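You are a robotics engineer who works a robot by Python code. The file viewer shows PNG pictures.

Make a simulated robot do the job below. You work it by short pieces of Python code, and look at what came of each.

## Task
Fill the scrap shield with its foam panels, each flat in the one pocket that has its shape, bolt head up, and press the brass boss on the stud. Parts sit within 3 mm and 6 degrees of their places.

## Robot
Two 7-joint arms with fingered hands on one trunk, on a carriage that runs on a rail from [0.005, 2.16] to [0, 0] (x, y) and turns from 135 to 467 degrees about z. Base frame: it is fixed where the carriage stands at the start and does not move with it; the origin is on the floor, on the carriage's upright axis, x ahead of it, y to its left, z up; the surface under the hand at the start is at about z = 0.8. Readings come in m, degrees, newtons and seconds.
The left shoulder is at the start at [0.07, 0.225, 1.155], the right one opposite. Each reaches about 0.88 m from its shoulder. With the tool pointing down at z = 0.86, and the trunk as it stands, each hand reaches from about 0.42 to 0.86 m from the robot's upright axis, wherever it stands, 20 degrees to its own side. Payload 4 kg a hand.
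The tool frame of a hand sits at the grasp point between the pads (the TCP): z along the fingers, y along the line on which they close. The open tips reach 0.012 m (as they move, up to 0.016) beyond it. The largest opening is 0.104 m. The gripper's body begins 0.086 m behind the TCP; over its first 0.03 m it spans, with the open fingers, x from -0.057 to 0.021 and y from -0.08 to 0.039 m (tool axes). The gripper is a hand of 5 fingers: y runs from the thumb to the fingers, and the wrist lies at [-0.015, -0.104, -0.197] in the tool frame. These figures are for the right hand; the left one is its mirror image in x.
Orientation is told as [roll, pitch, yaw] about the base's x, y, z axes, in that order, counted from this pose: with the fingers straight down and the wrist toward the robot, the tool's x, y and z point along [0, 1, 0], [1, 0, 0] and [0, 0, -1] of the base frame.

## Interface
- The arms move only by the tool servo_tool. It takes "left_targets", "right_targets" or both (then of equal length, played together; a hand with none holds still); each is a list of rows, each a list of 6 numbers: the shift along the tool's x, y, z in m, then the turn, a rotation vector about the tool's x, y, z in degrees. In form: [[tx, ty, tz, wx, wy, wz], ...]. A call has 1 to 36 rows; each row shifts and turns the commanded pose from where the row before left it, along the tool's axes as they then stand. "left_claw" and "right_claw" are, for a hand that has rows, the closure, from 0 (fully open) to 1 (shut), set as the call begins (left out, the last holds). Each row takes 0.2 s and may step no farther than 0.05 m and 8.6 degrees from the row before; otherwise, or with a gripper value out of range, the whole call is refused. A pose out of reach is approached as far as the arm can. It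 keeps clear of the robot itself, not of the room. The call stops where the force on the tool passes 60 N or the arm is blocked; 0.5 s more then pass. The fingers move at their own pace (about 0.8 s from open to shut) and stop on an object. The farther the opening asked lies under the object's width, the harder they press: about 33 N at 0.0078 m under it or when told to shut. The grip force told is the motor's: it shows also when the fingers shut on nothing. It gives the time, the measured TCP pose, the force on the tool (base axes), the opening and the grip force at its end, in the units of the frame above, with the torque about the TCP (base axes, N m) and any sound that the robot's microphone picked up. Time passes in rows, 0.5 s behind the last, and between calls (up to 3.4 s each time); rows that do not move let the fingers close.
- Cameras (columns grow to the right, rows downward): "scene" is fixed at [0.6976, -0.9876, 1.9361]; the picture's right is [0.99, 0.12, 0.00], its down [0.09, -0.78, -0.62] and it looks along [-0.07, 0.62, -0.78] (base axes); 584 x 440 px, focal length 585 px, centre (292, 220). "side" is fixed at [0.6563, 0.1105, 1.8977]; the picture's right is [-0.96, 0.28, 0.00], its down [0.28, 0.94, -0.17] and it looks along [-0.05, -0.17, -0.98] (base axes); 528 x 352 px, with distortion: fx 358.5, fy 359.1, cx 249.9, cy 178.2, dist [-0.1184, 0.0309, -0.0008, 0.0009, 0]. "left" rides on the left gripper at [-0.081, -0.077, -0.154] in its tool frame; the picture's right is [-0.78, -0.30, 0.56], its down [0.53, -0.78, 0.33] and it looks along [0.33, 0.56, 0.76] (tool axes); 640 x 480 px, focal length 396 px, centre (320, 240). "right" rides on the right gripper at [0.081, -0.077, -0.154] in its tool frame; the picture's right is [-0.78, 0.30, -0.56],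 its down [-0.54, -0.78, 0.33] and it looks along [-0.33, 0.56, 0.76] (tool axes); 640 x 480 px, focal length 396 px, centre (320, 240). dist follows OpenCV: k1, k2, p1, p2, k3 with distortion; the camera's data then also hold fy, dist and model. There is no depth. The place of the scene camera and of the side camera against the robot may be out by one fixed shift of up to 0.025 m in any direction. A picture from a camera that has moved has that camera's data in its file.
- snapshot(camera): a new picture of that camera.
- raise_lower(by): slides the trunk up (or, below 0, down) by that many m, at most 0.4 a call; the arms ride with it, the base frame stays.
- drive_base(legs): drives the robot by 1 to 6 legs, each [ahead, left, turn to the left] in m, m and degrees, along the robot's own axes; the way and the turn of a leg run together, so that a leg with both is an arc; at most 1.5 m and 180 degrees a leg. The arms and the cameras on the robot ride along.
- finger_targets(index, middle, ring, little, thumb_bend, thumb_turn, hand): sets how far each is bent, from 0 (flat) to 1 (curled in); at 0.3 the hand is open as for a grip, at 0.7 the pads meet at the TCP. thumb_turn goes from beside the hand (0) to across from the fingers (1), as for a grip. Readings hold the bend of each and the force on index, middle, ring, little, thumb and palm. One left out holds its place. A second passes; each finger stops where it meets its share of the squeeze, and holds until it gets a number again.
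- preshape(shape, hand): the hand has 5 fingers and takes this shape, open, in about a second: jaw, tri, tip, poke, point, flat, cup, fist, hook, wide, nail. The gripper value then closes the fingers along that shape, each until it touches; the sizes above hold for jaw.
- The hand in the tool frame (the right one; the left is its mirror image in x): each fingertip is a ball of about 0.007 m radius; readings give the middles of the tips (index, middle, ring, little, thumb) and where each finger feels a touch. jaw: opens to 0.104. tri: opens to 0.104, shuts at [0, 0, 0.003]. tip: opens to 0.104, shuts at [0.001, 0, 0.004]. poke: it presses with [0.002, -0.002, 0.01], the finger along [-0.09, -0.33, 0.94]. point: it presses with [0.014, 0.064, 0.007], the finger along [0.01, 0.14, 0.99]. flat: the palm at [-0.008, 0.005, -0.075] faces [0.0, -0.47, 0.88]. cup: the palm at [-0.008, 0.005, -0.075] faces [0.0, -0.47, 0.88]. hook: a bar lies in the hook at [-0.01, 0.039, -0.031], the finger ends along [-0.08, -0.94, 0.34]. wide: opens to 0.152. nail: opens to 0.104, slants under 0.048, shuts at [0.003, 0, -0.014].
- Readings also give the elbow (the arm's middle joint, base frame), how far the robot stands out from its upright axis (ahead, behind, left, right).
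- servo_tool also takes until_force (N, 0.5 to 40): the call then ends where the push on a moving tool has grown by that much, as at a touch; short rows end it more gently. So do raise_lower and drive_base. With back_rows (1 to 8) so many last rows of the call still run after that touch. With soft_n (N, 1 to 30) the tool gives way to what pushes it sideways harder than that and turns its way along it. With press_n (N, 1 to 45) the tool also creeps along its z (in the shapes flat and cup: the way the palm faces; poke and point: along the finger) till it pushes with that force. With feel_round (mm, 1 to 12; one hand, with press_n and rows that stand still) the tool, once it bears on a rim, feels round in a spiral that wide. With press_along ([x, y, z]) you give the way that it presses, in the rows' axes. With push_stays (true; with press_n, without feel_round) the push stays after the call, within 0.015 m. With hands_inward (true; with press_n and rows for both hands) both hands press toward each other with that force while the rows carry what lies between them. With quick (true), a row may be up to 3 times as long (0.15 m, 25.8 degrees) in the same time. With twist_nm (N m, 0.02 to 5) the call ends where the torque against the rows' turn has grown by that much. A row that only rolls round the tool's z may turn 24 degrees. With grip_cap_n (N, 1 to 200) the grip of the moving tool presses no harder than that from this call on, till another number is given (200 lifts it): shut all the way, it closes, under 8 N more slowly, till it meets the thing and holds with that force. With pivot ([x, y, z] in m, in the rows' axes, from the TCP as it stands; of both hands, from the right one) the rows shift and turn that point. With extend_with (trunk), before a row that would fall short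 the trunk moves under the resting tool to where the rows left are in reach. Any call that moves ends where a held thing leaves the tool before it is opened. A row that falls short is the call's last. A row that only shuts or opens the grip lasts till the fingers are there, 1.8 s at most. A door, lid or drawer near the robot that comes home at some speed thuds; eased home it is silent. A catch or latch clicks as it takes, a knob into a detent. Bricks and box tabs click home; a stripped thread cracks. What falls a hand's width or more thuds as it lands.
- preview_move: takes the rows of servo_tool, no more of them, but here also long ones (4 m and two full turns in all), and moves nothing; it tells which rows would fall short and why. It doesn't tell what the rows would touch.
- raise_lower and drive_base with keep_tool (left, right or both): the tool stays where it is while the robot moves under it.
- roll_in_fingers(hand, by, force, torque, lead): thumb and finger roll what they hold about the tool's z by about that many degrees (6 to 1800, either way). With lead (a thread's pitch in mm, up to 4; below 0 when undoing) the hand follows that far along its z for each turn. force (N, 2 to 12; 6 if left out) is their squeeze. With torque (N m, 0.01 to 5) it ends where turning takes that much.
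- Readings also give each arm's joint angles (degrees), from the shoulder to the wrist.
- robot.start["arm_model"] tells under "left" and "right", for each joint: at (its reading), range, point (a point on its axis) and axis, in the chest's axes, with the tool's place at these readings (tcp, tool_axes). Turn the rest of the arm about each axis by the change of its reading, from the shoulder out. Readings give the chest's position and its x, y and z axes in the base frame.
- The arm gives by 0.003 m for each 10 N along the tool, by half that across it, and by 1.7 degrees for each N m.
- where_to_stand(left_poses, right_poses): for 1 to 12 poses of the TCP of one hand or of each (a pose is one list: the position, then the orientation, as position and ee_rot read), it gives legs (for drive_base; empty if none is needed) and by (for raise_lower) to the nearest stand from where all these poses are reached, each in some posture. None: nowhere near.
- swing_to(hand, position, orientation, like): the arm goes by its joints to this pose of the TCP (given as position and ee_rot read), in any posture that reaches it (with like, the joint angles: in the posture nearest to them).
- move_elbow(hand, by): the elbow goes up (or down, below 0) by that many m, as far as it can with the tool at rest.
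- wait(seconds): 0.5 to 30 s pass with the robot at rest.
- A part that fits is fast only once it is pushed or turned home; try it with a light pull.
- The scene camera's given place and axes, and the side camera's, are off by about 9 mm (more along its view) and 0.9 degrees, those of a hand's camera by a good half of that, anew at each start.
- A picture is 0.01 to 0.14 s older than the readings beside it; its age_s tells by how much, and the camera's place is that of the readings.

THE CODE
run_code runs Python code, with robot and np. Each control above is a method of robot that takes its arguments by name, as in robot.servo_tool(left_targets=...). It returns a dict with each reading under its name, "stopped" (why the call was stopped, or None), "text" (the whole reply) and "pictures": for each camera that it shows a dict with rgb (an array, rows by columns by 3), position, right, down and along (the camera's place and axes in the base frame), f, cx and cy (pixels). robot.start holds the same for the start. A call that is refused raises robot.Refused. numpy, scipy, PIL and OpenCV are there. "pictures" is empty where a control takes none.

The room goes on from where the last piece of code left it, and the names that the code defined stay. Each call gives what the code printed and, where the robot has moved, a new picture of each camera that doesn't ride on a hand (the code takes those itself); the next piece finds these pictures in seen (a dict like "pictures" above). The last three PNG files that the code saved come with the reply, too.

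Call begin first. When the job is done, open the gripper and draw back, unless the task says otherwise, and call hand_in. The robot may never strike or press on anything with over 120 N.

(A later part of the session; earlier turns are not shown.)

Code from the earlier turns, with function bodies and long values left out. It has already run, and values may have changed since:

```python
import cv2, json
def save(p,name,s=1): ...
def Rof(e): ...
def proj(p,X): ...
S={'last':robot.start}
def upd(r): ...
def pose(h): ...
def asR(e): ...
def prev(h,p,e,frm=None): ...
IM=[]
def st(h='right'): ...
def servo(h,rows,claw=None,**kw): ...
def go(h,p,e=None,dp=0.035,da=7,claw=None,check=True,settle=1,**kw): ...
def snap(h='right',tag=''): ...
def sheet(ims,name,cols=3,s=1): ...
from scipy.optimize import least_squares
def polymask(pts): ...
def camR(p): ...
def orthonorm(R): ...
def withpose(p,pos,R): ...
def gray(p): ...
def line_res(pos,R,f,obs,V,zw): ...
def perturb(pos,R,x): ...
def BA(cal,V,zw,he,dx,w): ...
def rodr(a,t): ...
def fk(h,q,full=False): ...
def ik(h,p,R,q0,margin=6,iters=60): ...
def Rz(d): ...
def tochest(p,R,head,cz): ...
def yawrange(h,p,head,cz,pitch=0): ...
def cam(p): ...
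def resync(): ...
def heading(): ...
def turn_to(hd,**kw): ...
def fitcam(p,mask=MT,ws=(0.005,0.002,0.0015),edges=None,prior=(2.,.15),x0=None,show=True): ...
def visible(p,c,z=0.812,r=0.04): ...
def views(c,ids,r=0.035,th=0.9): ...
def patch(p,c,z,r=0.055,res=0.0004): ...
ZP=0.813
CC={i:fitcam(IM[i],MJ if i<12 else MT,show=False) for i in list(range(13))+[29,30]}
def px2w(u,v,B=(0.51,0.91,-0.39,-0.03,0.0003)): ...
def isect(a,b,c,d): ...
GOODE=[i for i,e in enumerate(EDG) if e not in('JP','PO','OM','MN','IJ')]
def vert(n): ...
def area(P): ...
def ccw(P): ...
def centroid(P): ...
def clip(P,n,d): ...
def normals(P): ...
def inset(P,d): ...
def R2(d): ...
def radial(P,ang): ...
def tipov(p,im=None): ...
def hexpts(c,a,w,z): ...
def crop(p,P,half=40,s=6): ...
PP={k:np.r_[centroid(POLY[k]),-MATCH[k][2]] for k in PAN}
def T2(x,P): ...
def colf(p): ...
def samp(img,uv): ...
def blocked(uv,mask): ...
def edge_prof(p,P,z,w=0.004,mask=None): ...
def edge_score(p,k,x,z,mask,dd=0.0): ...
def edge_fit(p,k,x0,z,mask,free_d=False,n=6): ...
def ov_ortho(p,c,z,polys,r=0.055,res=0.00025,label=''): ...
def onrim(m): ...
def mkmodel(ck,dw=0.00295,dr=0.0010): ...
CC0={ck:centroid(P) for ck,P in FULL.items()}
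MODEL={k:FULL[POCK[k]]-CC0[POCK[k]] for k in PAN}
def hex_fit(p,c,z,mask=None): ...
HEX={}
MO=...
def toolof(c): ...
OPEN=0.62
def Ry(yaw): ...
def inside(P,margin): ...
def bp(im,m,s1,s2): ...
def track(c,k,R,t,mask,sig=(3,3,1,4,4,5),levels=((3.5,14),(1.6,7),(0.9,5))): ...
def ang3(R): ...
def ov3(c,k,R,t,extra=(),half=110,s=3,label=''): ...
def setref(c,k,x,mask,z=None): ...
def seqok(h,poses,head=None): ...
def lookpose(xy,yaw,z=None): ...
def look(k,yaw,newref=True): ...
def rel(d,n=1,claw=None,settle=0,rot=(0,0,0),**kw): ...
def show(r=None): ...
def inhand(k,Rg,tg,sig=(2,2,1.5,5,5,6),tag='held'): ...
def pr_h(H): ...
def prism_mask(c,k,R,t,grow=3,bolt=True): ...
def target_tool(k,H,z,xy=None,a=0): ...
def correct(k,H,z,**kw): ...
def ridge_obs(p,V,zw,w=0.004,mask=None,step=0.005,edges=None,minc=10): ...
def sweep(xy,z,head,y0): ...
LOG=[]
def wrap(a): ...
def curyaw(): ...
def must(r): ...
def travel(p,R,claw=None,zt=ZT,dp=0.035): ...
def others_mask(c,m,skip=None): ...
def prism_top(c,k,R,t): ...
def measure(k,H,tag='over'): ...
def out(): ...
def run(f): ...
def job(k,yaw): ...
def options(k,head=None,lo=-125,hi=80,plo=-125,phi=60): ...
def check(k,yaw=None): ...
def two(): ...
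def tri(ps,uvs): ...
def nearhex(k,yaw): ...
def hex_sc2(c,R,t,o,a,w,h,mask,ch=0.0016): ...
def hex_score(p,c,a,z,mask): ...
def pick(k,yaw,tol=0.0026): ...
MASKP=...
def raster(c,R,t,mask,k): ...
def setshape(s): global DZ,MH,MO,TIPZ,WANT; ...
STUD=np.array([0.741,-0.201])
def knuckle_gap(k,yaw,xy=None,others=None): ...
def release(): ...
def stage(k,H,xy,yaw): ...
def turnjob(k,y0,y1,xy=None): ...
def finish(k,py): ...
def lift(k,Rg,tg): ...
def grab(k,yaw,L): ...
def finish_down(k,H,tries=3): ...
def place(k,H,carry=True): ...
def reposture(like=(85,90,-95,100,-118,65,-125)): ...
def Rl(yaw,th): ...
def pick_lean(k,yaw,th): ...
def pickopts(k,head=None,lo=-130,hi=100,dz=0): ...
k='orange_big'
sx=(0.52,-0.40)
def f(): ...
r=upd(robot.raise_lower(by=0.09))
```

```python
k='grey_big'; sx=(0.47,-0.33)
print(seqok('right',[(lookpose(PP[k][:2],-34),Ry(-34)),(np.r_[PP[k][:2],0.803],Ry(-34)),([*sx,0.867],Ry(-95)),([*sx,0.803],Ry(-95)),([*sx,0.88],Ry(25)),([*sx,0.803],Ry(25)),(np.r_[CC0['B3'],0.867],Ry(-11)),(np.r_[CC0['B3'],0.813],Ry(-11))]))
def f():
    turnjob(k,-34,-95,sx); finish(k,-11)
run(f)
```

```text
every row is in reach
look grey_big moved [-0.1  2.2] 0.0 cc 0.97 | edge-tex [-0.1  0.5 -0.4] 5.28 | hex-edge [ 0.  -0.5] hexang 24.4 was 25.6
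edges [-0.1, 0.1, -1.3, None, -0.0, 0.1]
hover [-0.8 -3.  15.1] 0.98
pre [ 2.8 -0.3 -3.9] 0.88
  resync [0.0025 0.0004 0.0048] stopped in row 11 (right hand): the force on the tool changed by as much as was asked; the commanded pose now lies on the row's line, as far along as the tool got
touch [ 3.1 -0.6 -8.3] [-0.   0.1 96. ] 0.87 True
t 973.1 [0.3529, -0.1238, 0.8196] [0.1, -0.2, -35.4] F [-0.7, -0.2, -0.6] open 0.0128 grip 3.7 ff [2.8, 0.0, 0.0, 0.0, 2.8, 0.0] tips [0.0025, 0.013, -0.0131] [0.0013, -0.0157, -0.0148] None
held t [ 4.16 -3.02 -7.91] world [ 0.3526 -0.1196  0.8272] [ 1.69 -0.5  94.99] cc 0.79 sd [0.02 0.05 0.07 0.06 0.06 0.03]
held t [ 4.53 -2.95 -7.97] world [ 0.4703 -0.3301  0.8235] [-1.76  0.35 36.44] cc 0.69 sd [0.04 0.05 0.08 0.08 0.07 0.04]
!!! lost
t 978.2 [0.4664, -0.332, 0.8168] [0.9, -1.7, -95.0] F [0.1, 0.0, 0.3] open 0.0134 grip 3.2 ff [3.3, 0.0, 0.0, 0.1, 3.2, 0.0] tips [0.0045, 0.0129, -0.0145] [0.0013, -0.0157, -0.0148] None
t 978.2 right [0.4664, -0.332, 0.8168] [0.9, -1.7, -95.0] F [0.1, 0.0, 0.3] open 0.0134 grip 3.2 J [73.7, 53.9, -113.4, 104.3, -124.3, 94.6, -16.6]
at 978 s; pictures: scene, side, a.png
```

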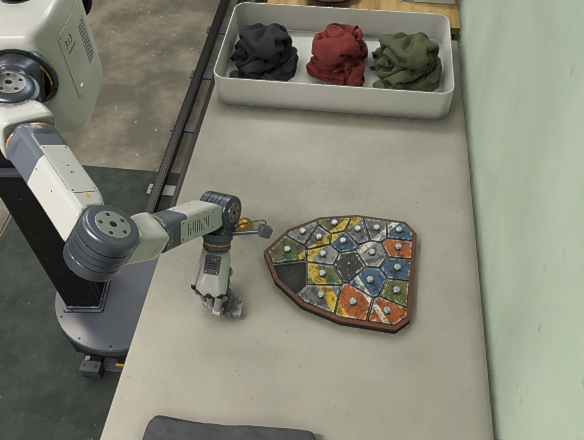

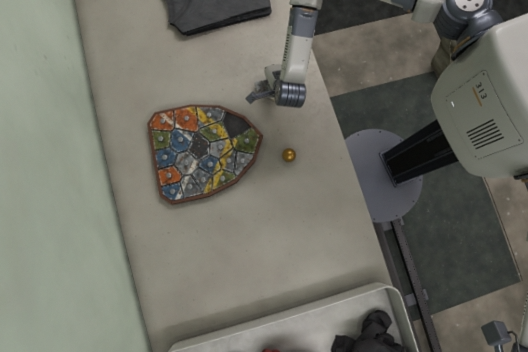

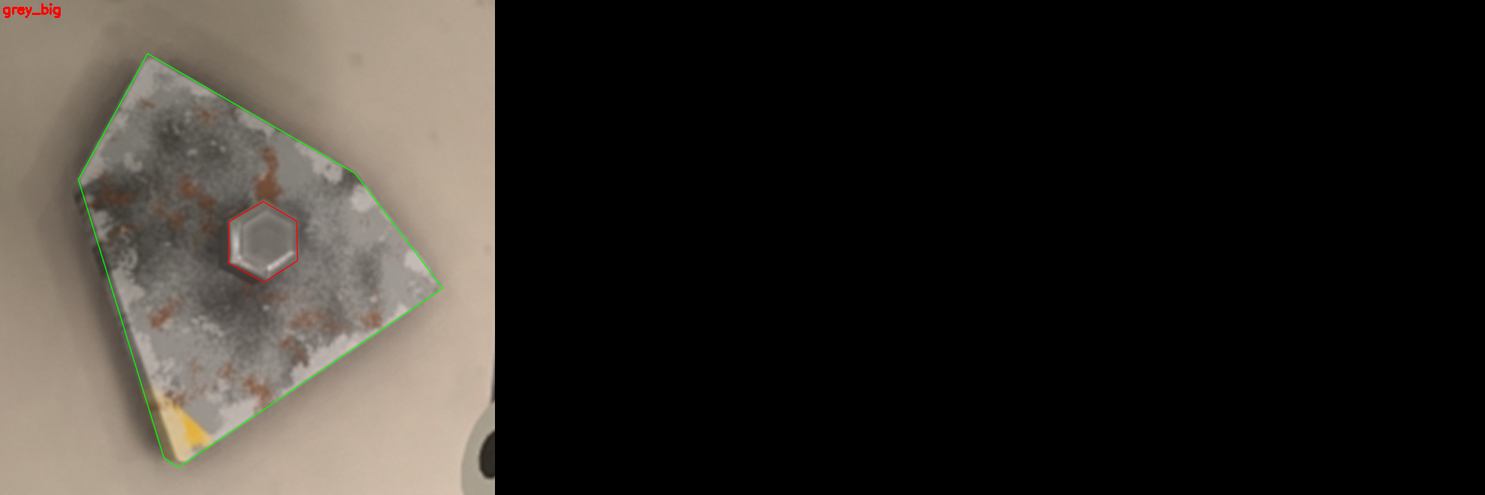

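```python
MASKP[k]=inset(MODEL[k],0.0018)
H=inhand(k,S['H']['Rg'],S['H']['tg']); pr_h(H); LOG.append(ov3(H['c'],k,H['R'],H['t']))
def f():
    global H
    if H['cc']<0.7: raise RuntimeError('lost')
    tp,Rt=toolof(H['c']); r=rel(Rt.T@np.array([0,0,-0.018]),14,until_force=3)
    H=inhand(k,H['Rg'],H['tg']); pr_h(H)
    if not r['stopped'] or abs(H['t'][2]-ZP)>0.003: raise RuntimeError('not on table')
    PP[k]=np.r_[H['t'][:2],ang3(H['R'])[2]]; release()
    yaw=wrap(HEX[k][1]-60+PP[k][2]); print(yaw)
    travel(lookpose(PP[k][:2],yaw),Ry(yaw),claw=OPEN); L=look(k,yaw); S['L']=L
    save(ov_ortho(L['c'],L['x'],ZP,[(T2(L['x'],MODEL[k]),(0,255,0))],0.06,0.00012),'b.png')
    print([None if e is None else round(1e3*e[0][e[1].mean(0).argmax()],1).item() for e in edge_prof(L['c'],T2(L['x'],MODEL[k]),ZP,0.0028,MO)],(T2(L['x'],MODEL[k])*1e3).round())
run(f)
```

```text
held t [ 4.6  -2.98 -8.2 ] world [ 0.4704 -0.3301  0.8237] [-1.58  0.56 36.49] cc 0.87 sd [0.05 0.06 0.1  0.1  0.08 0.05]
  resync [ 0.0005 -0.0007  0.005 ] stopped in row 12 (right hand): the force on the tool changed by as much as was asked; the commanded pose now lies on the row's line, as far along as the tool got
held t [ 4.45 -2.99 -8.4 ] world [ 0.4708 -0.3312  0.8124] [-8.000e-02 -2.000e-02  3.656e+01] cc 0.87 sd [0.05 0.06 0.1  0.09 0.08 0.05]
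24.727621083710318
look grey_big moved [2.3 1. ] -0.2 cc 0.98 | edge-tex [-0.5 -0.2  0.2] 5.41 | hex-edge [-0.1 -0.5] hexang 26.3 was 24.5
[-0.2, -0.2, -1.2, None, -0.1, -0.0] [[ 456. -358.]
 [ 513. -362.]
 [ 512. -329.]
 [ 471. -285.]
 [ 467. -284.]
 [ 423. -341.]]
t 990.9 right [0.4965, -0.3573, 0.8733] [0.4, 0.3, 24.8] F [0.5, -1.2, -0.8] open 0.0389 grip 0.0 J [89.6, 86.3, -122.9, 109.3, -114.3, 22.8, -162.2]
at 991 s; pictures: scene, side, b.png, a.png
```

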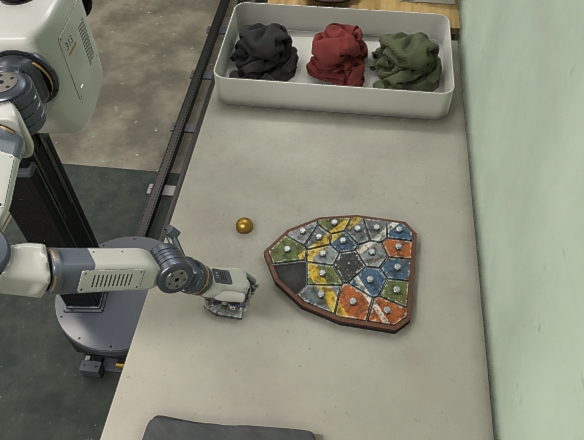

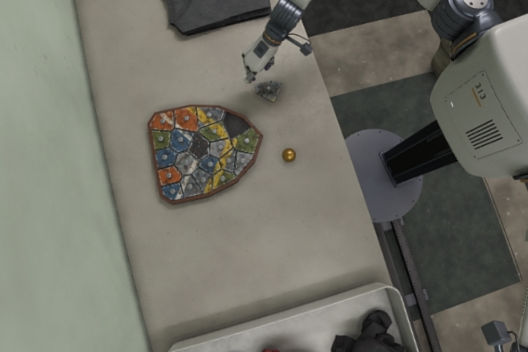

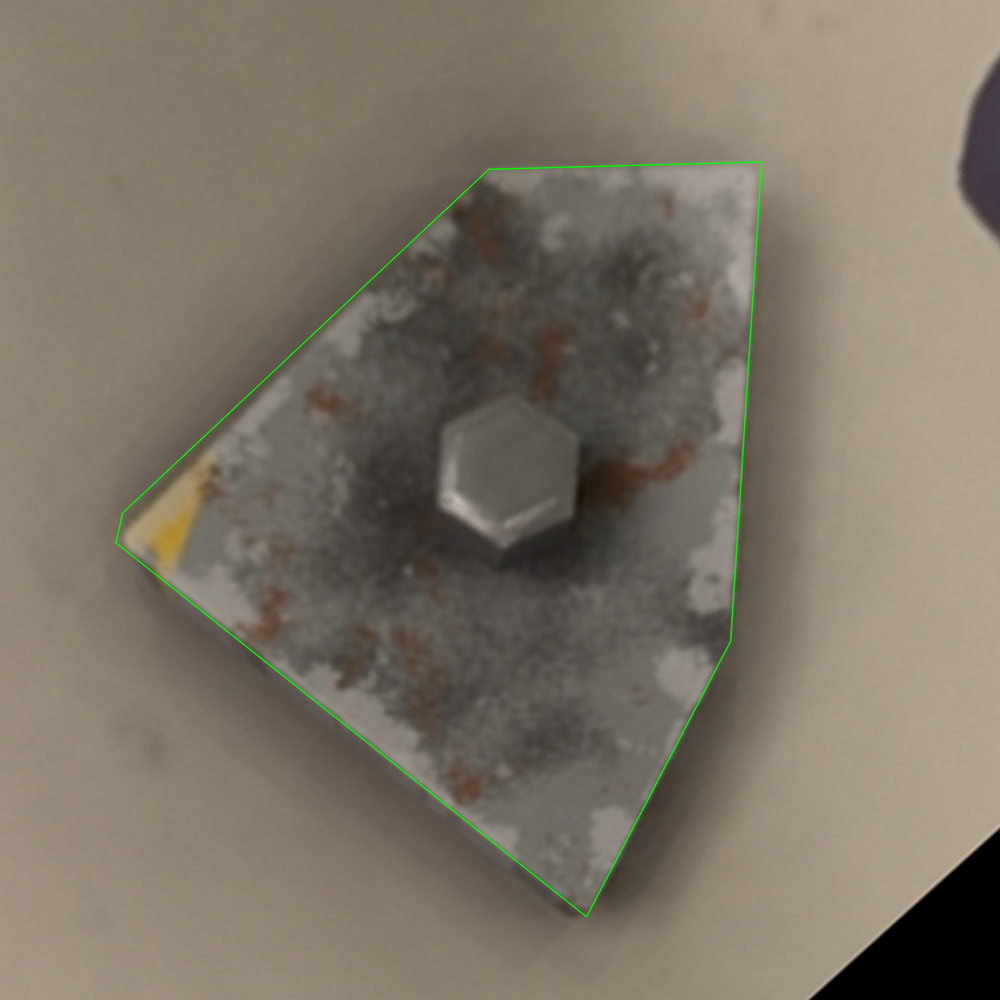

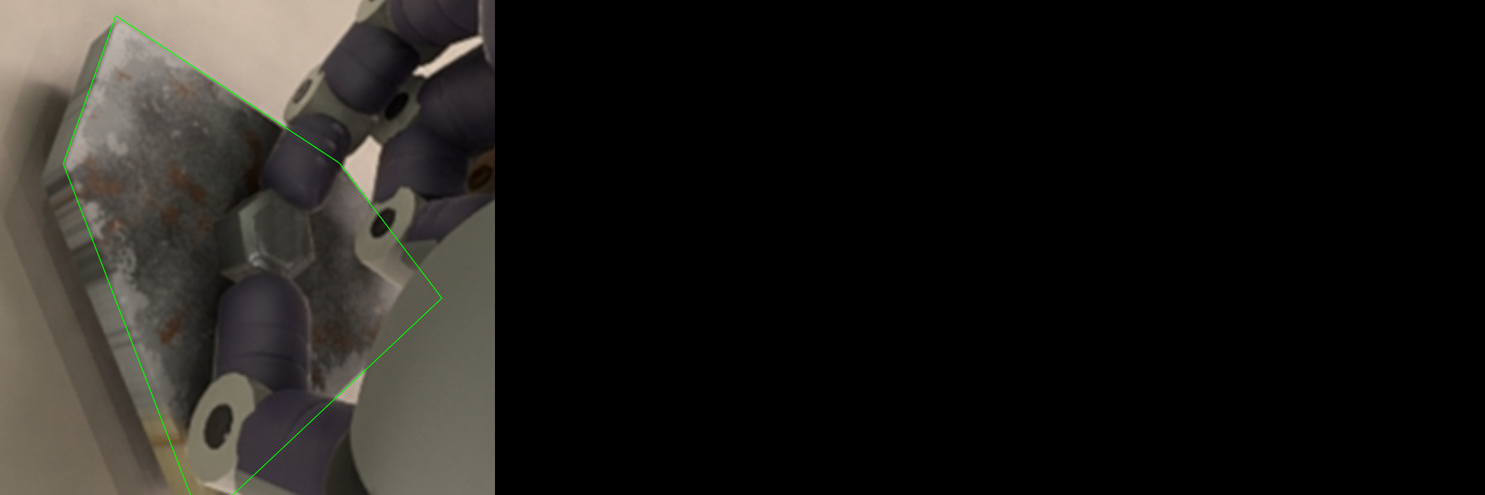

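```python
def f():
    H=grab(k,24.8,S['L']); place(k,H)
run(f)
```

```text
hover [ 2.4 -1.4 11.4] 0.99
pre [ 2.8 -1.7 -2.4] 0.97
  resync [0.0004 0.0008 0.0042] stopped in row 13 (right hand): the force on the tool changed by as much as was asked; the commanded pose now lies on the row's line, as far along as the tool got
touch [ 1.7 -2.4 -8.2] [-0.1  0.1 36.5] 0.98 True
t 1002.0 [0.4735, -0.3327, 0.8219] [0.2, 0.1, 26.4] F [-0.3, 0.3, -0.3] open 0.0128 grip 5.1 ff [5.2, 0.0, 0.0, 0.0, 5.1, 0.0] tips [0.0029, 0.0129, -0.0129] [0.0017, -0.0162, -0.0156] None
held t [ 2.26 -2.68 -8.36] world [ 0.4693 -0.3301  0.8288] [-0.    1.52 35.84] cc 0.97 sd [0.04 0.01 0.05 0.05 0.05 0.02]
knuckle gap (18.5, 'greenyel') yaw [ 0.5 -1.2 -9.4]
cam fit 309 (63, 61, 0.21448462832648268) dpos [-0.   0.7 -0.4] drot [0.02 0.03 0.04]
   over off pocket mm [-0.95 -0.81] z 0.844 ang [0.25 0.06 0.12] cc 0.96 tg [ 2.1 -2.7 -8.2]
cam fit 310 (49, 49, 0.052814479083770786) dpos [-0.5 -0.3 -0. ] drot [-0.01  0.03  0.02]
   over off pocket mm [0.27 0.34] z 0.839 ang [-0.23  0.03  0.11] cc 0.96 tg [ 2.1 -2.7 -8.2]
  resync [-0.0008  0.0004  0.0074] stopped in row 16 (right hand): the force on the tool changed by as much as was asked; the commanded pose now lies on the row's line, as far along as the tool got
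cam fit 311 (36, 36, 0.025571938139955952) dpos [-0.7 -1.  -0.4] drot [-0.02  0.03 -0.02]
   down off pocket mm [-0.2   0.24] z 0.8266 ang [-3.78 -1.04  1.02] cc 0.96 tg [ 1.9 -2.9 -8.2]
cam fit 312 (52, 52, 0.24965258052250303) dpos [-1.1 -1.3 -0.5] drot [-0.03  0.06  0.  ]
   retry off pocket mm [ 0.6  -0.19] z 0.828 ang [3.12 1.97 0.57] cc 0.96 tg [ 1.8 -2.9 -8.4]
  resync [0.0011 0.001  0.0074] stopped in row 6 (right hand): the force on the tool changed by as much as was asked; the commanded pose now lies on the row's line, as far along as the tool got
t 1013.9 [0.614, -0.2441, 0.8178] [3.7, 0.2, -10.5] F [-0.8, 1.2, 0.9] open 0.0131 grip 5.1 ff [5.9, 0.0, 0.1, 0.0, 6.2, 0.1] tips [0.0033, 0.0117, -0.0146] [0.002, -0.0165, -0.0147] stopped in row 6 (right hand): the force on the tool changed by as much as was asked; the commanded pose now lies on the row's line, as far along as the tool got
cam fit 313 (36, 36, 0.2147034322834374) dpos [ 0.3  0.  -0.3] drot [ 0.01 -0.01 -0.04]
   down off pocket mm [-0.03 -0.21] z 0.8244 ang [0.19 0.38 0.39] cc 0.96 tg [ 1.9 -3.  -8.6]
cam fit 314 (71, 69, 0.32685466075140385) dpos [-0.6 -0.2 -0.6] drot [-0.    0.05 -0.07]
CHECK grey_big [ 0.47 -0.19  0.75] [0.03 0.16 0.31] 0.99
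t 1017.9 right [0.6166, -0.2808, 0.8872] [0.1, 0.3, -10.5] F [0.4, -0.2, -0.1] open 0.0397 grip 0.0 J [78.6, 61.6, -104.0, 100.7, -139.8, 53.5, -101.2]
at 1018 s; pictures: scene, side, a.png
```

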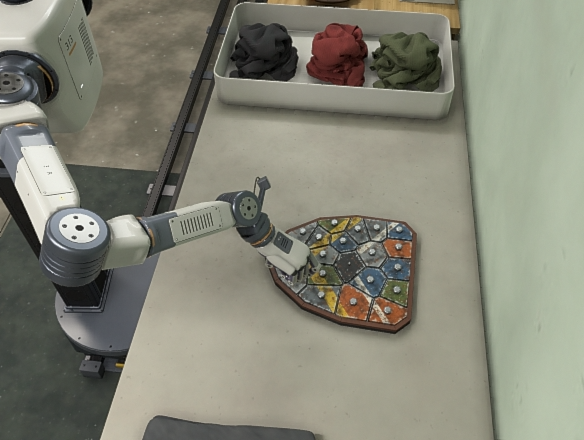

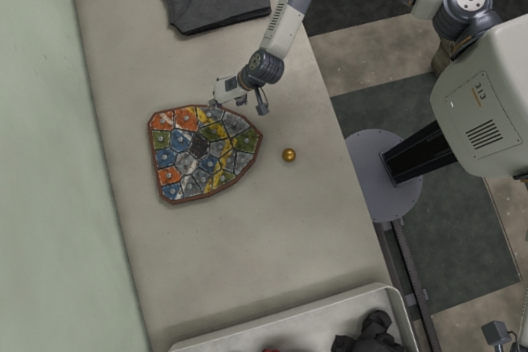

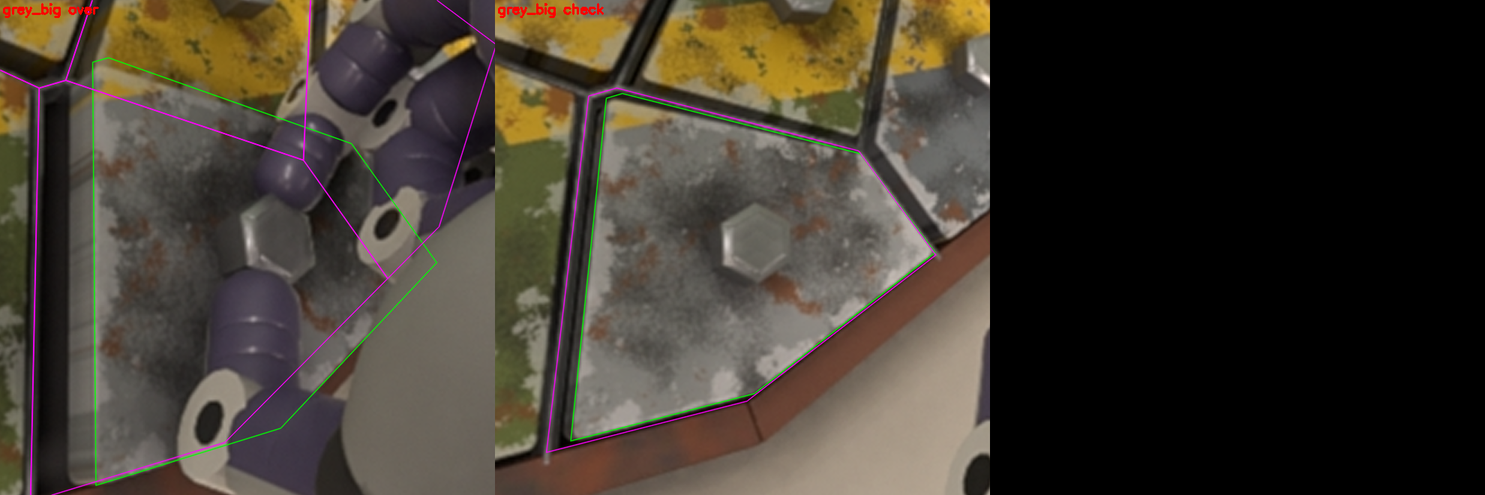

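```python
BO=np.array([0.467,-0.108]); bi=[]
for p_,R_ in [(lookpose(BO,-10)+[0,0,0.02],Ry(-10)),(lookpose(BO,-70)+[0,0,0.02],Ry(-70)),([0.47,-0.21,0.875],Rof([0,0,30])),([0.46,-0.03,0.89],Rof([-25,0,-20]))]:
    r=go('right',p_,R_,settle=2)
    if r is None: continue
    bi.append(snap('right','boss')['id'])
must(go('right',[0.6,-0.18,0.92],Ry(-10)))
si=[]
for p_,R_ in [(lookpose(STUD,-10,0.83),Ry(-10)),(lookpose(STUD,-50,0.83),Ry(-50)),([0.66,-0.24,0.885],Ry(-10))]:
    r=go('right',p_,R_,settle=2)
    if r is None: continue
    si.append(snap('right','stud')['id'])
print(bi,si)
sheet([crop(cam(IM[i]),np.r_[BO,0.815],70,3)[0] for i in bi],'a.png',4,0.95)
sheet([crop(cam(IM[i]),np.r_[STUD,0.828],40,6)[0] for i in si+[12,3,30]],'b.png',3)
```

```text
[315, 316, 317, 318] [319, 320, 321]
at 1035 s; pictures: scene, side, a.png, b.png
```

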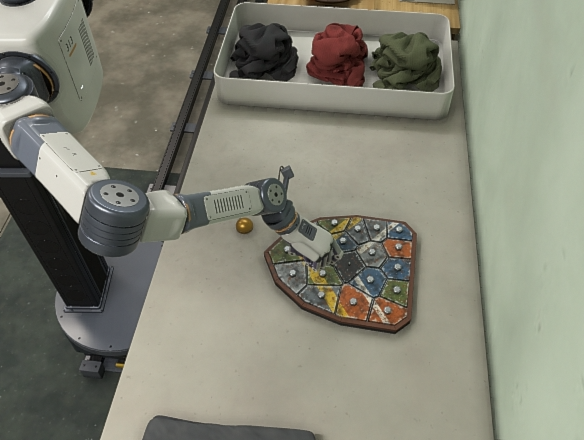

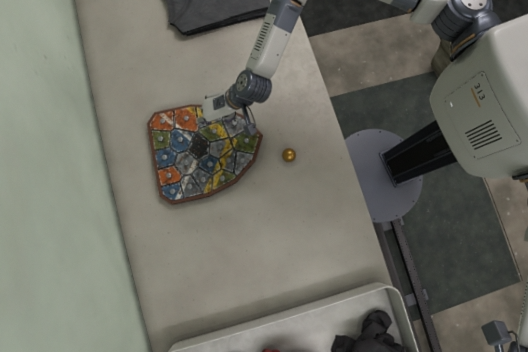

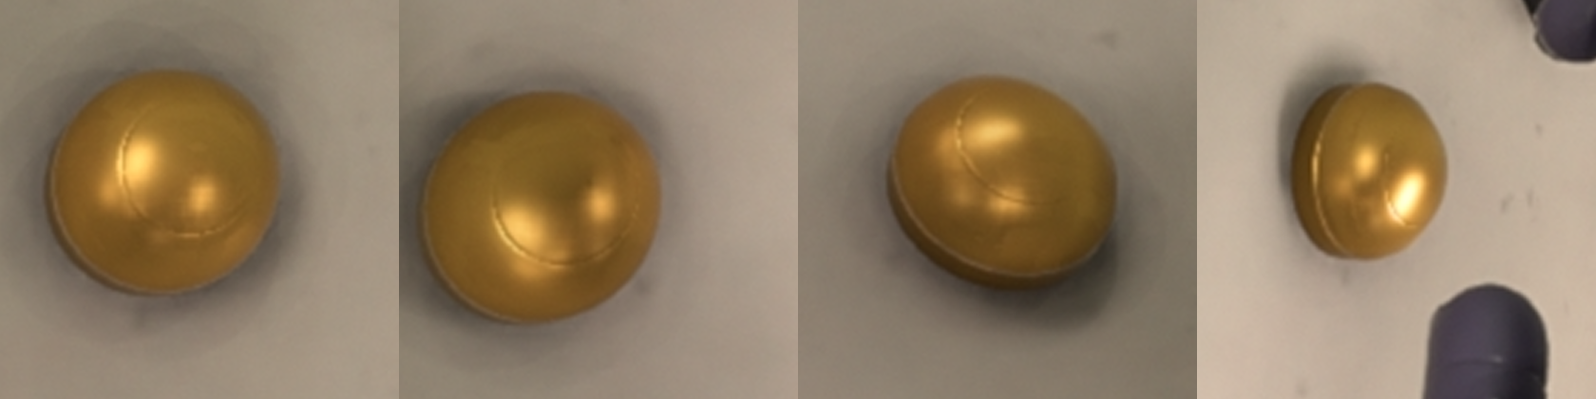

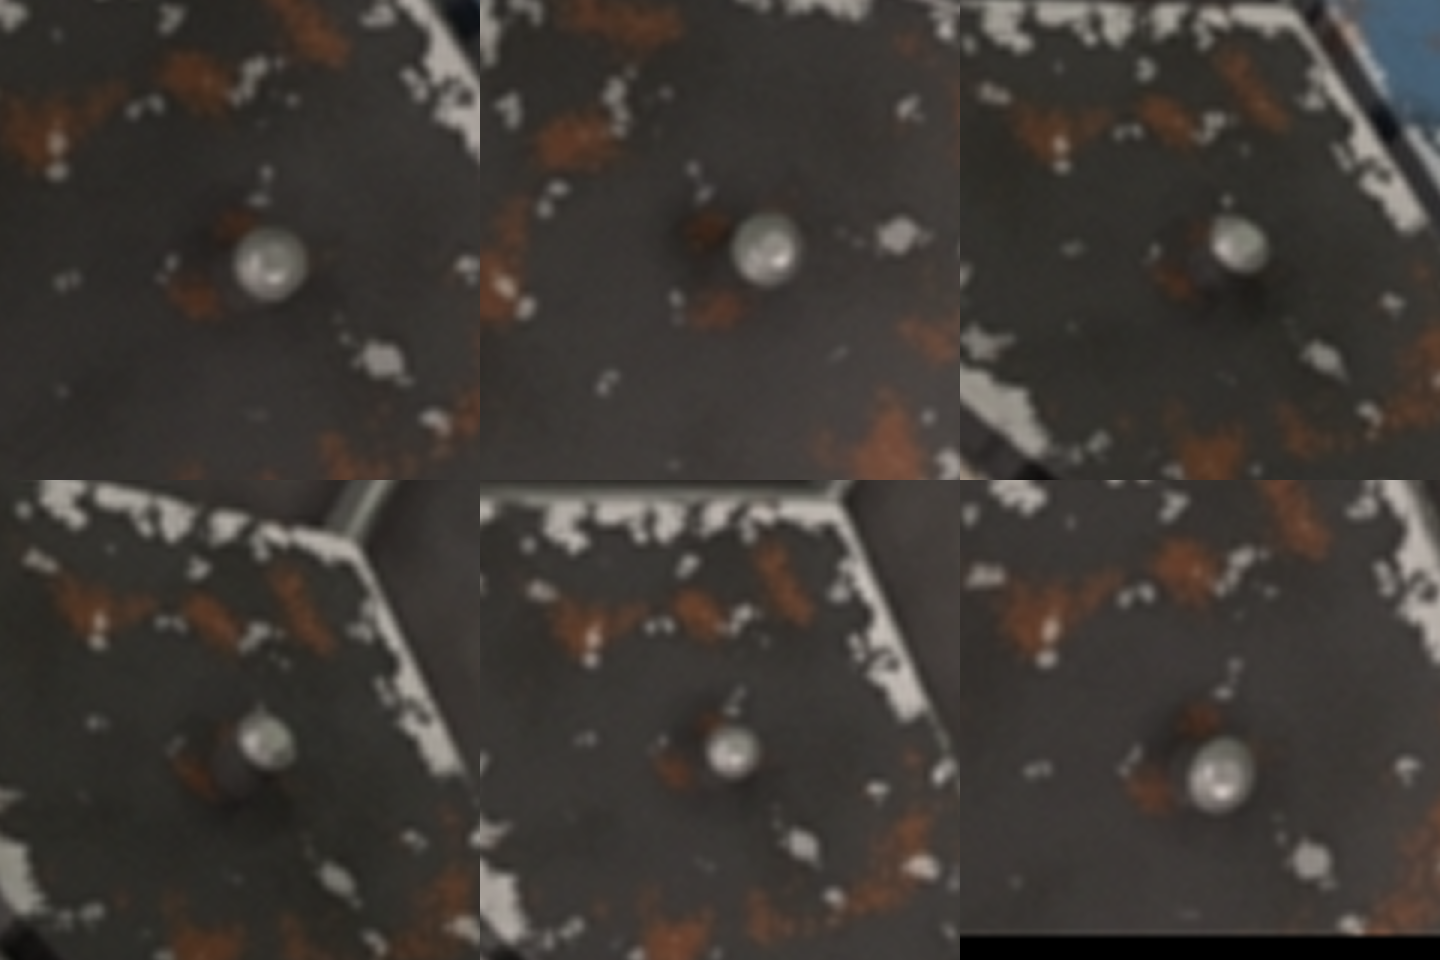

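```python
ids=si+[12,3,30]; px=[(271,263),(767,248),(1239,244),(266,741),(732,751),(1221,774)]
cs=[];uvs=[]
for n,(i,(u,v)) in enumerate(zip(ids,px)):
    c=cam(IM[i]); uv=proj(c,np.r_[STUD,0.828]); u0,v0=int(round(uv[0]))-40,int(round(uv[1]))-40
    uvs.append((u0+(u-n%3*480+.5)/6-.5,v0+(v-n//3*480+.5)/6-.5))
    cs.append(CC[i] if i in CC else fitcam(IM[i],others_mask(c,MO),ws=(0.0025,0.0015,0.001),edges=GOODE,prior=(1,.1)))
ST=tri(cs,uvs); print('stud tip',ST,[(proj(c,ST)-uv).round(1).tolist() for c,uv in zip(cs,uvs)])
best=[]
for z in np.arange(0.82,0.83,0.0003):
    ps=[patch(c,ST,z,0.02,0.0003).astype(np.float32) for c in cs+[CC[i] for i in (4,6,7,8,9,11)]]
    yy,xx=np.mgrid[:ps[0].shape[0],:ps[0].shape[1]]; m=np.hypot(yy-66,xx-66)>35
    ps=[(q-cv2.GaussianBlur(q,(0,0),8))[m].ravel() for q in ps]; best.append((np.corrcoef(ps).mean(),z))
print('plate',max(best))
def boss_pts(r,h1,h2,n=48):
    a=np.linspace(0,2*np.pi,n,endpoint=False); prof=[(r,0),(r,h1)]+[(r*np.cos(t),h1+h2*np.sin(t)) for t in np.linspace(0.1,1.5,10)]
    return np.vstack([np.c_[q*np.cos(a),q*np.sin(a),np.full(n,z)] for q,z in prof])
def brass(p,P,half=90):
    hsv=cv2.cvtColor(p['rgb'],cv2.COLOR_RGB2HSV); m=((hsv[...,1]>135)&(hsv[...,0]>8)&(hsv[...,0]<30)).astype(np.uint8)
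    n,lab=cv2.connectedComponents(m); uv=proj(p,P).astype(int); w=lab[max(uv[1]-15,0):uv[1]+15,max(uv[0]-15,0):uv[0]+15]; l=np.bincount(w[w>0]).argmax()
    return cv2.convexHull(np.argwhere(lab==l)[:,::-1].astype(np.float32))[:,0]
aa=np.linspace(0,2*np.pi,36,endpoint=False); DD=np.c_[np.cos(aa),np.sin(aa)]
bv=[cam(IM[i]) for i in bi+[21,22]]; hs=[(brass(c,np.r_[BO,0.815])@DD.T).max(0)+0.5 for c in bv]
def res(v):
    P=boss_pts(*v[2:5]*1e-3)+np.r_[v[:2]*1e-3,0.801]; o=[]
    for j,(c,h) in enumerate(zip(bv,hs)):
        o.append((proj(c,P+np.r_[v[5+3*j:8+3*j]]*1e-3)@DD.T).max(0)-h)
    return np.r_[np.concatenate(o),v[5:]/0.6]
s=least_squares(res,np.r_[BO*1e3,22,8,14,np.zeros(18)]); print(s.x.round(1),np.std(s.fun)); BV=s.x[:5]*1e-3
ims=[]
for j,c in enumerate(bv[:4]):
    o=np.r_[BV[:2],0.801]+s.x[5+3*j:8+3*j]*1e-3; im,draw=crop(c,np.r_[BO,0.815],60,4); P=boss_pts(*BV[2:5])+o
    draw(P[:48]); draw(P[48:96],(255,0,0)); ims.append(im)
sheet(ims,'a.png',2)
```

```text
cam fit 319 (68, 68, 0.05848350753812971) dpos [-0.7 -0.3 -0.4] drot [-0.01  0.03 -0.04]
cam fit 320 (47, 47, 0.148406711275497) dpos [-0.5 -0.4 -0.6] drot [ 0.02  0.03 -0.05]
cam fit 321 (110, 110, 0.2519714216597344) dpos [-0.9  0.1 -0.8] drot [ 0.02  0.03 -0.06]
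stud tip [ 0.73823425 -0.20300292  0.83224859] [[-0.4, 0.1], [0.4, 0.3], [0.0, 0.1], [-0.1, 0.2], [0.2, -0.4], [0.2, -0.2]]
plate (np.float64(0.916781255598295), np.float64(0.8253999999999994))
[ 4.736e+02 -1.030e+02  2.150e+01  6.300e+00  1.730e+01 -1.600e+00
  3.000e-01 -5.000e-01 -9.000e-01 -0.000e+00 -3.000e-01  8.000e-01
  8.000e-01  1.100e+00  1.000e-01 -3.000e-01  3.000e-01  4.000e-01
 -4.000e-01  2.000e-01  1.300e+00 -4.000e-01  1.000e-01] 0.5194007574377015
at 1035 s; pictures: a.png
```

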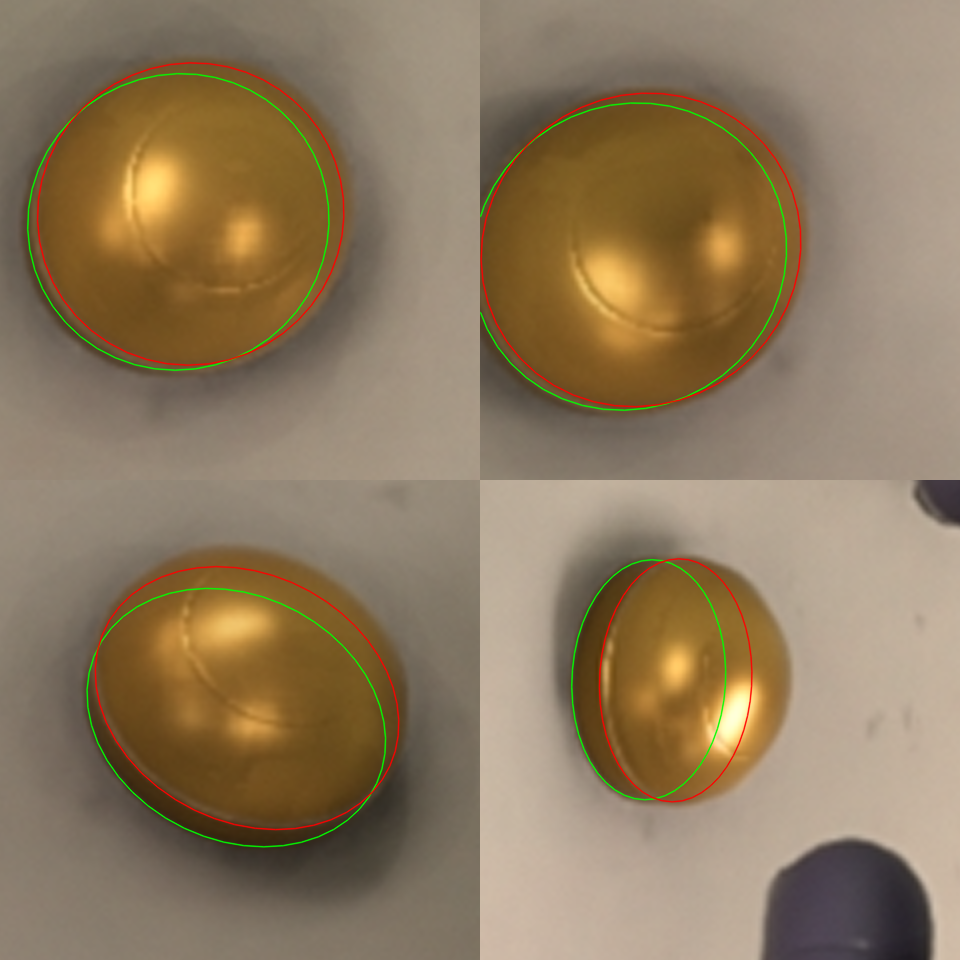

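```python
BO=BV[:2].copy()
must(go('right',[0.58,-0.15,0.91],Ry(5))); must(go('right',np.r_[BO,0.89],Ry(5)))
for cl in (0.40,0.46,0.50,0.54,0.58,0.62):
    r=rel([0,0,0],3,claw=cl); print(cl,r['right_opening'],r['right_fingertips'][0],r['right_fingertips'][4])
upd(robot.preshape(shape='tri',hand='right'))
for cl in (0.45,0.58):
    r=rel([0,0,0],3,claw=cl); print('tri',cl,r['right_opening'],r['right_fingertips'])
```

```text
0.4 0.0618 [-0.0009, 0.038, -0.0036] [0.0005, -0.0382, -0.0041]
0.46 0.0558 [0.0006, 0.0344, -0.0082] [-0.0003, -0.0346, -0.0086]
0.5 0.053 [-0.0003, 0.0319, -0.0093] [0.0009, -0.0321, -0.0117]
0.54 0.0473 [0.0013, 0.0316, -0.0134] [0.0009, -0.0311, -0.0142]
0.58 0.0439 [0.0007, 0.0289, -0.0143] [0.0012, -0.0295, -0.0151]
0.62 0.0402 [0.0016, 0.027, -0.0136] [0.0013, -0.0279, -0.0149]
tri 0.45 0.0572 [[0.0097, 0.0358, 0.0037], [-0.0091, 0.0368, 0.0042], [-0.0257, -0.0075, -0.0551], [-0.0352, -0.0078, -0.0608], [-0.0002, -0.0364, 0.0031]]
tri 0.58 0.0429 [[0.0086, 0.0289, 0.0039], [-0.0086, 0.0291, 0.004], [-0.0257, -0.0075, -0.0551], [-0.0358, -0.0087, -0.0619], [-0.0005, -0.0293, 0.0028]]
at 1049 s; pictures: scene, side
```

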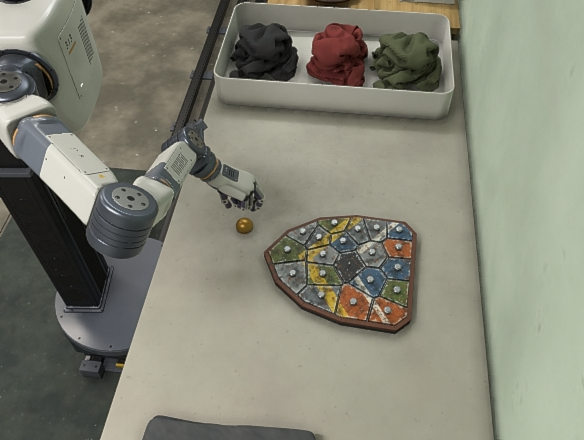

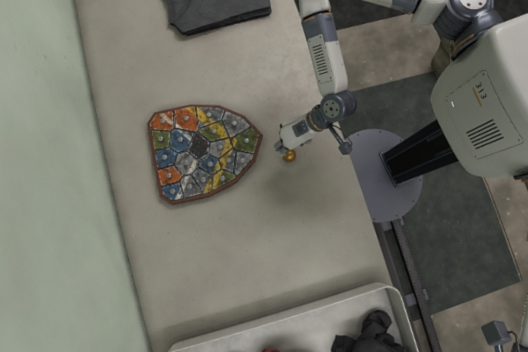

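```python
must(rel([0,0,0],3,claw=0.42))
must(go('right',np.r_[BO,0.801+0.0105+0.035],Ry(5),dp=0.015,settle=2))
def boss_fit(p,t0,Rb=np.eye(3),sigz=0.7,half=70):
    "boss base centre in the world from its outline; parts of the outline that border the hand are left out"
    c=cam(p) if 'fit' not in p else p
    rgb=p['rgb']; hsv=cv2.cvtColor(rgb,cv2.COLOR_RGB2HSV); m=((hsv[...,1]>135)&(hsv[...,0]>8)&(hsv[...,0]<30)).astype(np.uint8)
    B0=boss_pts(*BV[2:5])@Rb.T; t=t0.copy()
    for it,gate in enumerate((8,3,1.5)):
        hull=cv2.convexHull(proj(c,B0+t).astype(np.float32))[:,0]; cen=hull.mean(0)
        a=np.linspace(0,2*np.pi,120,endpoint=False); U=np.c_[np.cos(a),np.sin(a)]
        def rad(t):
            h=ccw(cv2.convexHull(proj(c,B0+t).astype(np.float32))[:,0].astype(float)); N=normals(h); d=((h-cen)*N).sum(1); W=U@N.T
            return np.where(W>1e-6,d/np.maximum(W,1e-6),1e9).min(1)
        r0=rad(t); ds=np.arange(-gate-3,gate+3,0.2); uv=cen+(r0[:,None]+ds)[...,None]*U[:,None]
        col=samp(rgb.astype(np.float32),uv); sat=(col[...,0]-col[...,2])/(col[...,0]+1)
        obs=np.full(len(a),np.nan)
        for j in range(len(a)):
            s=sat[j]; i_,o_=s[:5].mean(),s[-5:].mean(); oc=col[j,-5:].mean(0)
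            if i_>0.62 and o_<0.45 and oc[2]<oc[1]*1.03:
                q=np.argmax(s<(i_+o_)/2); obs[j]=r0[j]+ds[q]-0.1
        ok=~np.isnan(obs)
        f=lambda v:np.r_[(rad(t0+v[:3]*1e-3)+v[3]-obs)[ok]/0.5,v[2]/sigz*3,(v[3]-0.6)/0.3*3]
        s=least_squares(f,np.r_[(t-t0)*1e3,0.5],loss='soft_l1',x_scale=1.0,jac=lambda v:np.stack([(f(v+e*0.1)-f(v-e*0.1))/0.2 for e in np.eye(4)],1)); t=t0+s.x[:3]*1e-3
    im,draw=crop(c,t+[0,0,0.01],half,4); P=B0+t; draw(P[:48]); draw(P[48:96],(255,0,0))
    uvc=proj(c,t+[0,0,0.01]); o=np.round(uvc).astype(int)-half
    for q in (cen+obs[:,None]*U)[ok]: cv2.circle(im,tuple(((q-o+.5)*4).astype(int).tolist()),2,(0,255,255),-1)
    tp,Rt=toolof(c); tg=Rt.T@(t-tp); print('boss',t.round(4),'in tool',(tg*1e3).round(1),'n',ok.sum(),'res',np.std(s.fun[:-2]*0.5).round(2),'dr',s.x[3].round(2))
    return t,tg,im
p=snap('right','boss hover'); t,tg,im=boss_fit(p,np.r_[BO,0.801]); save(im,'a.png'); save(p,'b.png',1.5); show()
```

```text
boss [ 0.4736 -0.1033  0.801 ] in tool [ 1.4  2.2 45.5] n 102 res 0.34 dr 0.62
t 1050.8 [0.4732, -0.105, 0.8465] [0.2, 0.4, 4.9] F [0.5, -0.2, -0.2] open 0.0586 grip 0.2 ff [0.0, 0.1, 0.1, 0.1, 0.0, 0.0] tips [0.0092, 0.0372, 0.0043] [0.0006, -0.0376, 0.0031] None
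at 1051 s; pictures: scene, side, a.png, b.png
```

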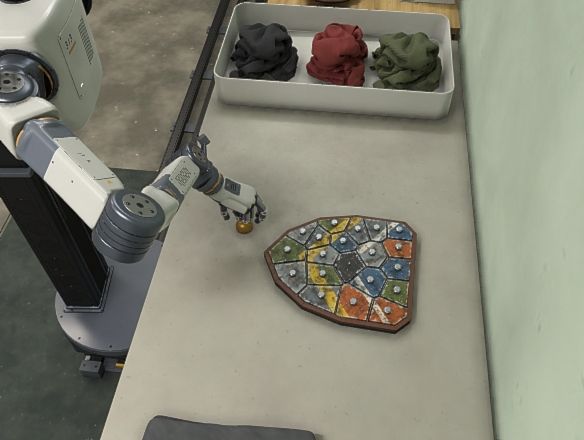

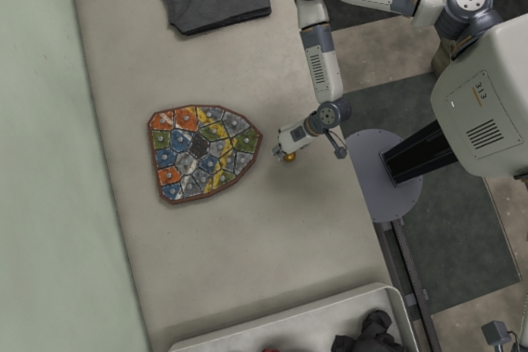

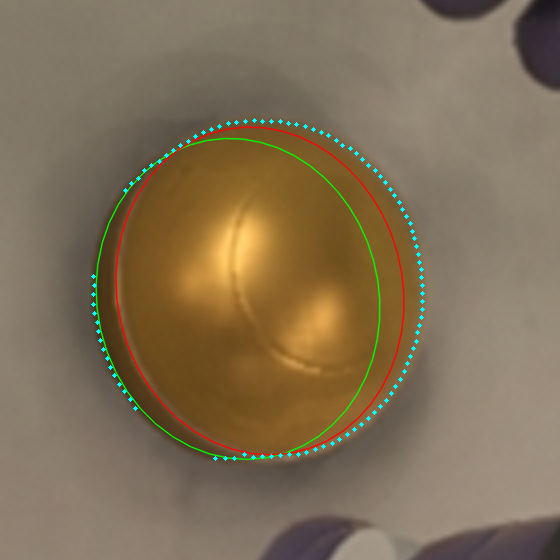

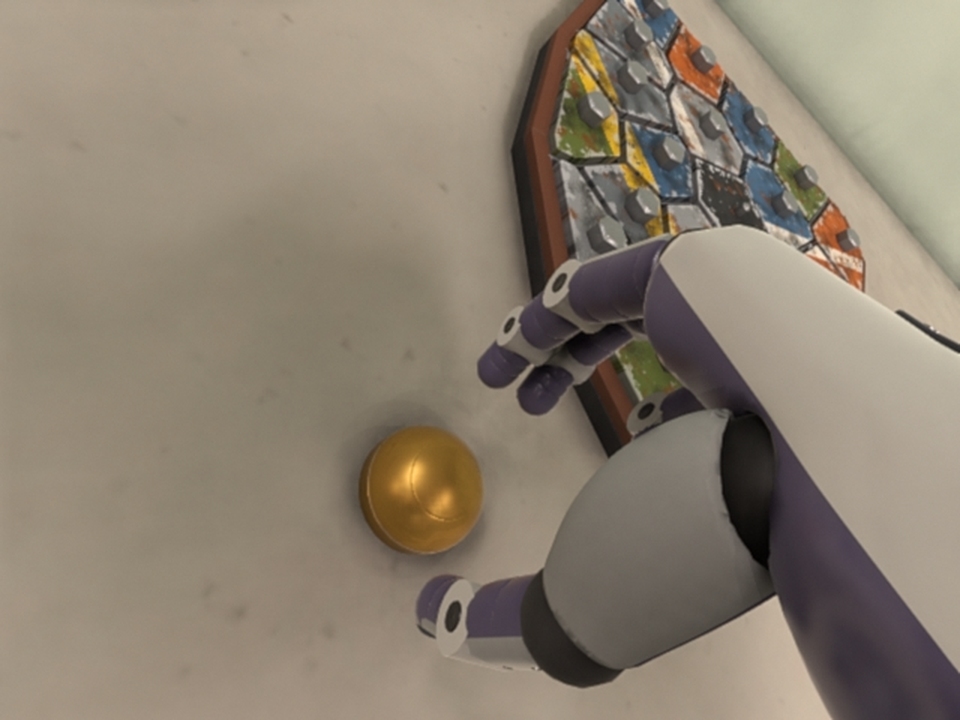

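```python
must(rel([tg[0],tg[1]+0.001,0.012],2)); must(rel([0,0,0.017],3,claw=0.48,settle=1))
p=snap('right','boss pre'); t,tg,im0=boss_fit(p,t)
must(rel([0.7*tg[0],0.7*(tg[1]+0.001),0],1,settle=1))
r=rel([0,0,tg[2]-0.0105+0.005],15,until_force=2.5); show()
p=snap('right','boss touch'); t,tg,im1=boss_fit(p,t)
must(rel([0,0,0],1,claw=1.0,grip_cap_n=6)); must(rel([0,0,0],4)); show()
p=snap('right','boss grip'); t,tg,im2=boss_fit(p,t); PG=p; TG=tg.copy()
r=rel([0,0,-0.006],6,settle=4); show(); print(r['right_torque'])
p=snap('right','boss lift'); tp,Rt=toolof(cam(p)); t,tg,im3=boss_fit(p,tp+Rt@TG)
sheet([im0,im1,im2,im3],'a.png',2)
```

```text
boss [ 0.4744 -0.1047  0.8012] in tool [-1.2 -2.3 16.9] n 106 res 0.36 dr 0.88
  resync [-0.0004 -0.0014  0.0062] stopped in row 10 (right hand): the force on the tool changed by as much as was asked; the commanded pose now lies on the row's line, as far along as the tool got
t 1055.7 [0.4754, -0.1037, 0.8123] [0.3, 0.2, 4.9] F [0.6, -0.6, 2.4] open 0.0539 grip 0.0 ff [0.1, 1.7, 0.1, 0.0, 0.0, 0.0] tips [0.0089, 0.0342, 0.0038] [0.0002, -0.0351, 0.0032] stopped in row 10 (right hand): the force on the tool changed by as much as was asked; the commanded pose now lies on the row's line, as far along as the tool got
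boss [ 0.4751 -0.1035  0.8015] in tool [-0.5 -1.6 12.3] n 108 res 0.4 dr 0.84
t 1057.8 [0.4755, -0.1035, 0.8119] [0.3, 0.3, 4.9] F [0.6, -0.9, 1.6] open 0.0374 grip 5.9 ff [2.8, 3.5, 0.0, 0.0, 5.6, 0.1] tips [0.0084, 0.0257, 0.0036] [0.0005, -0.0282, 0.0033] None
boss [ 0.4763 -0.1035  0.8017] in tool [-0.9 -0.6 11.6] n 87 res 0.31 dr 0.91
t 1059.9 [0.4749, -0.1033, 0.8181] [0.4, 0.3, 4.9] F [0.5, 1.2, -0.1] open 0.0371 grip 6.6 ff [2.7, 2.8, 0.0, 0.0, 5.6, 0.1] tips [0.0084, 0.0257, 0.0036] [0.0005, -0.0282, 0.0033] None
[0.0, 0.02, -0.01]
boss [ 0.4744 -0.1036  0.8064] in tool [-0.7 -1.  11.4] n 90 res 0.38 dr 0.9
at 1060 s; pictures: scene, side, a.png
```

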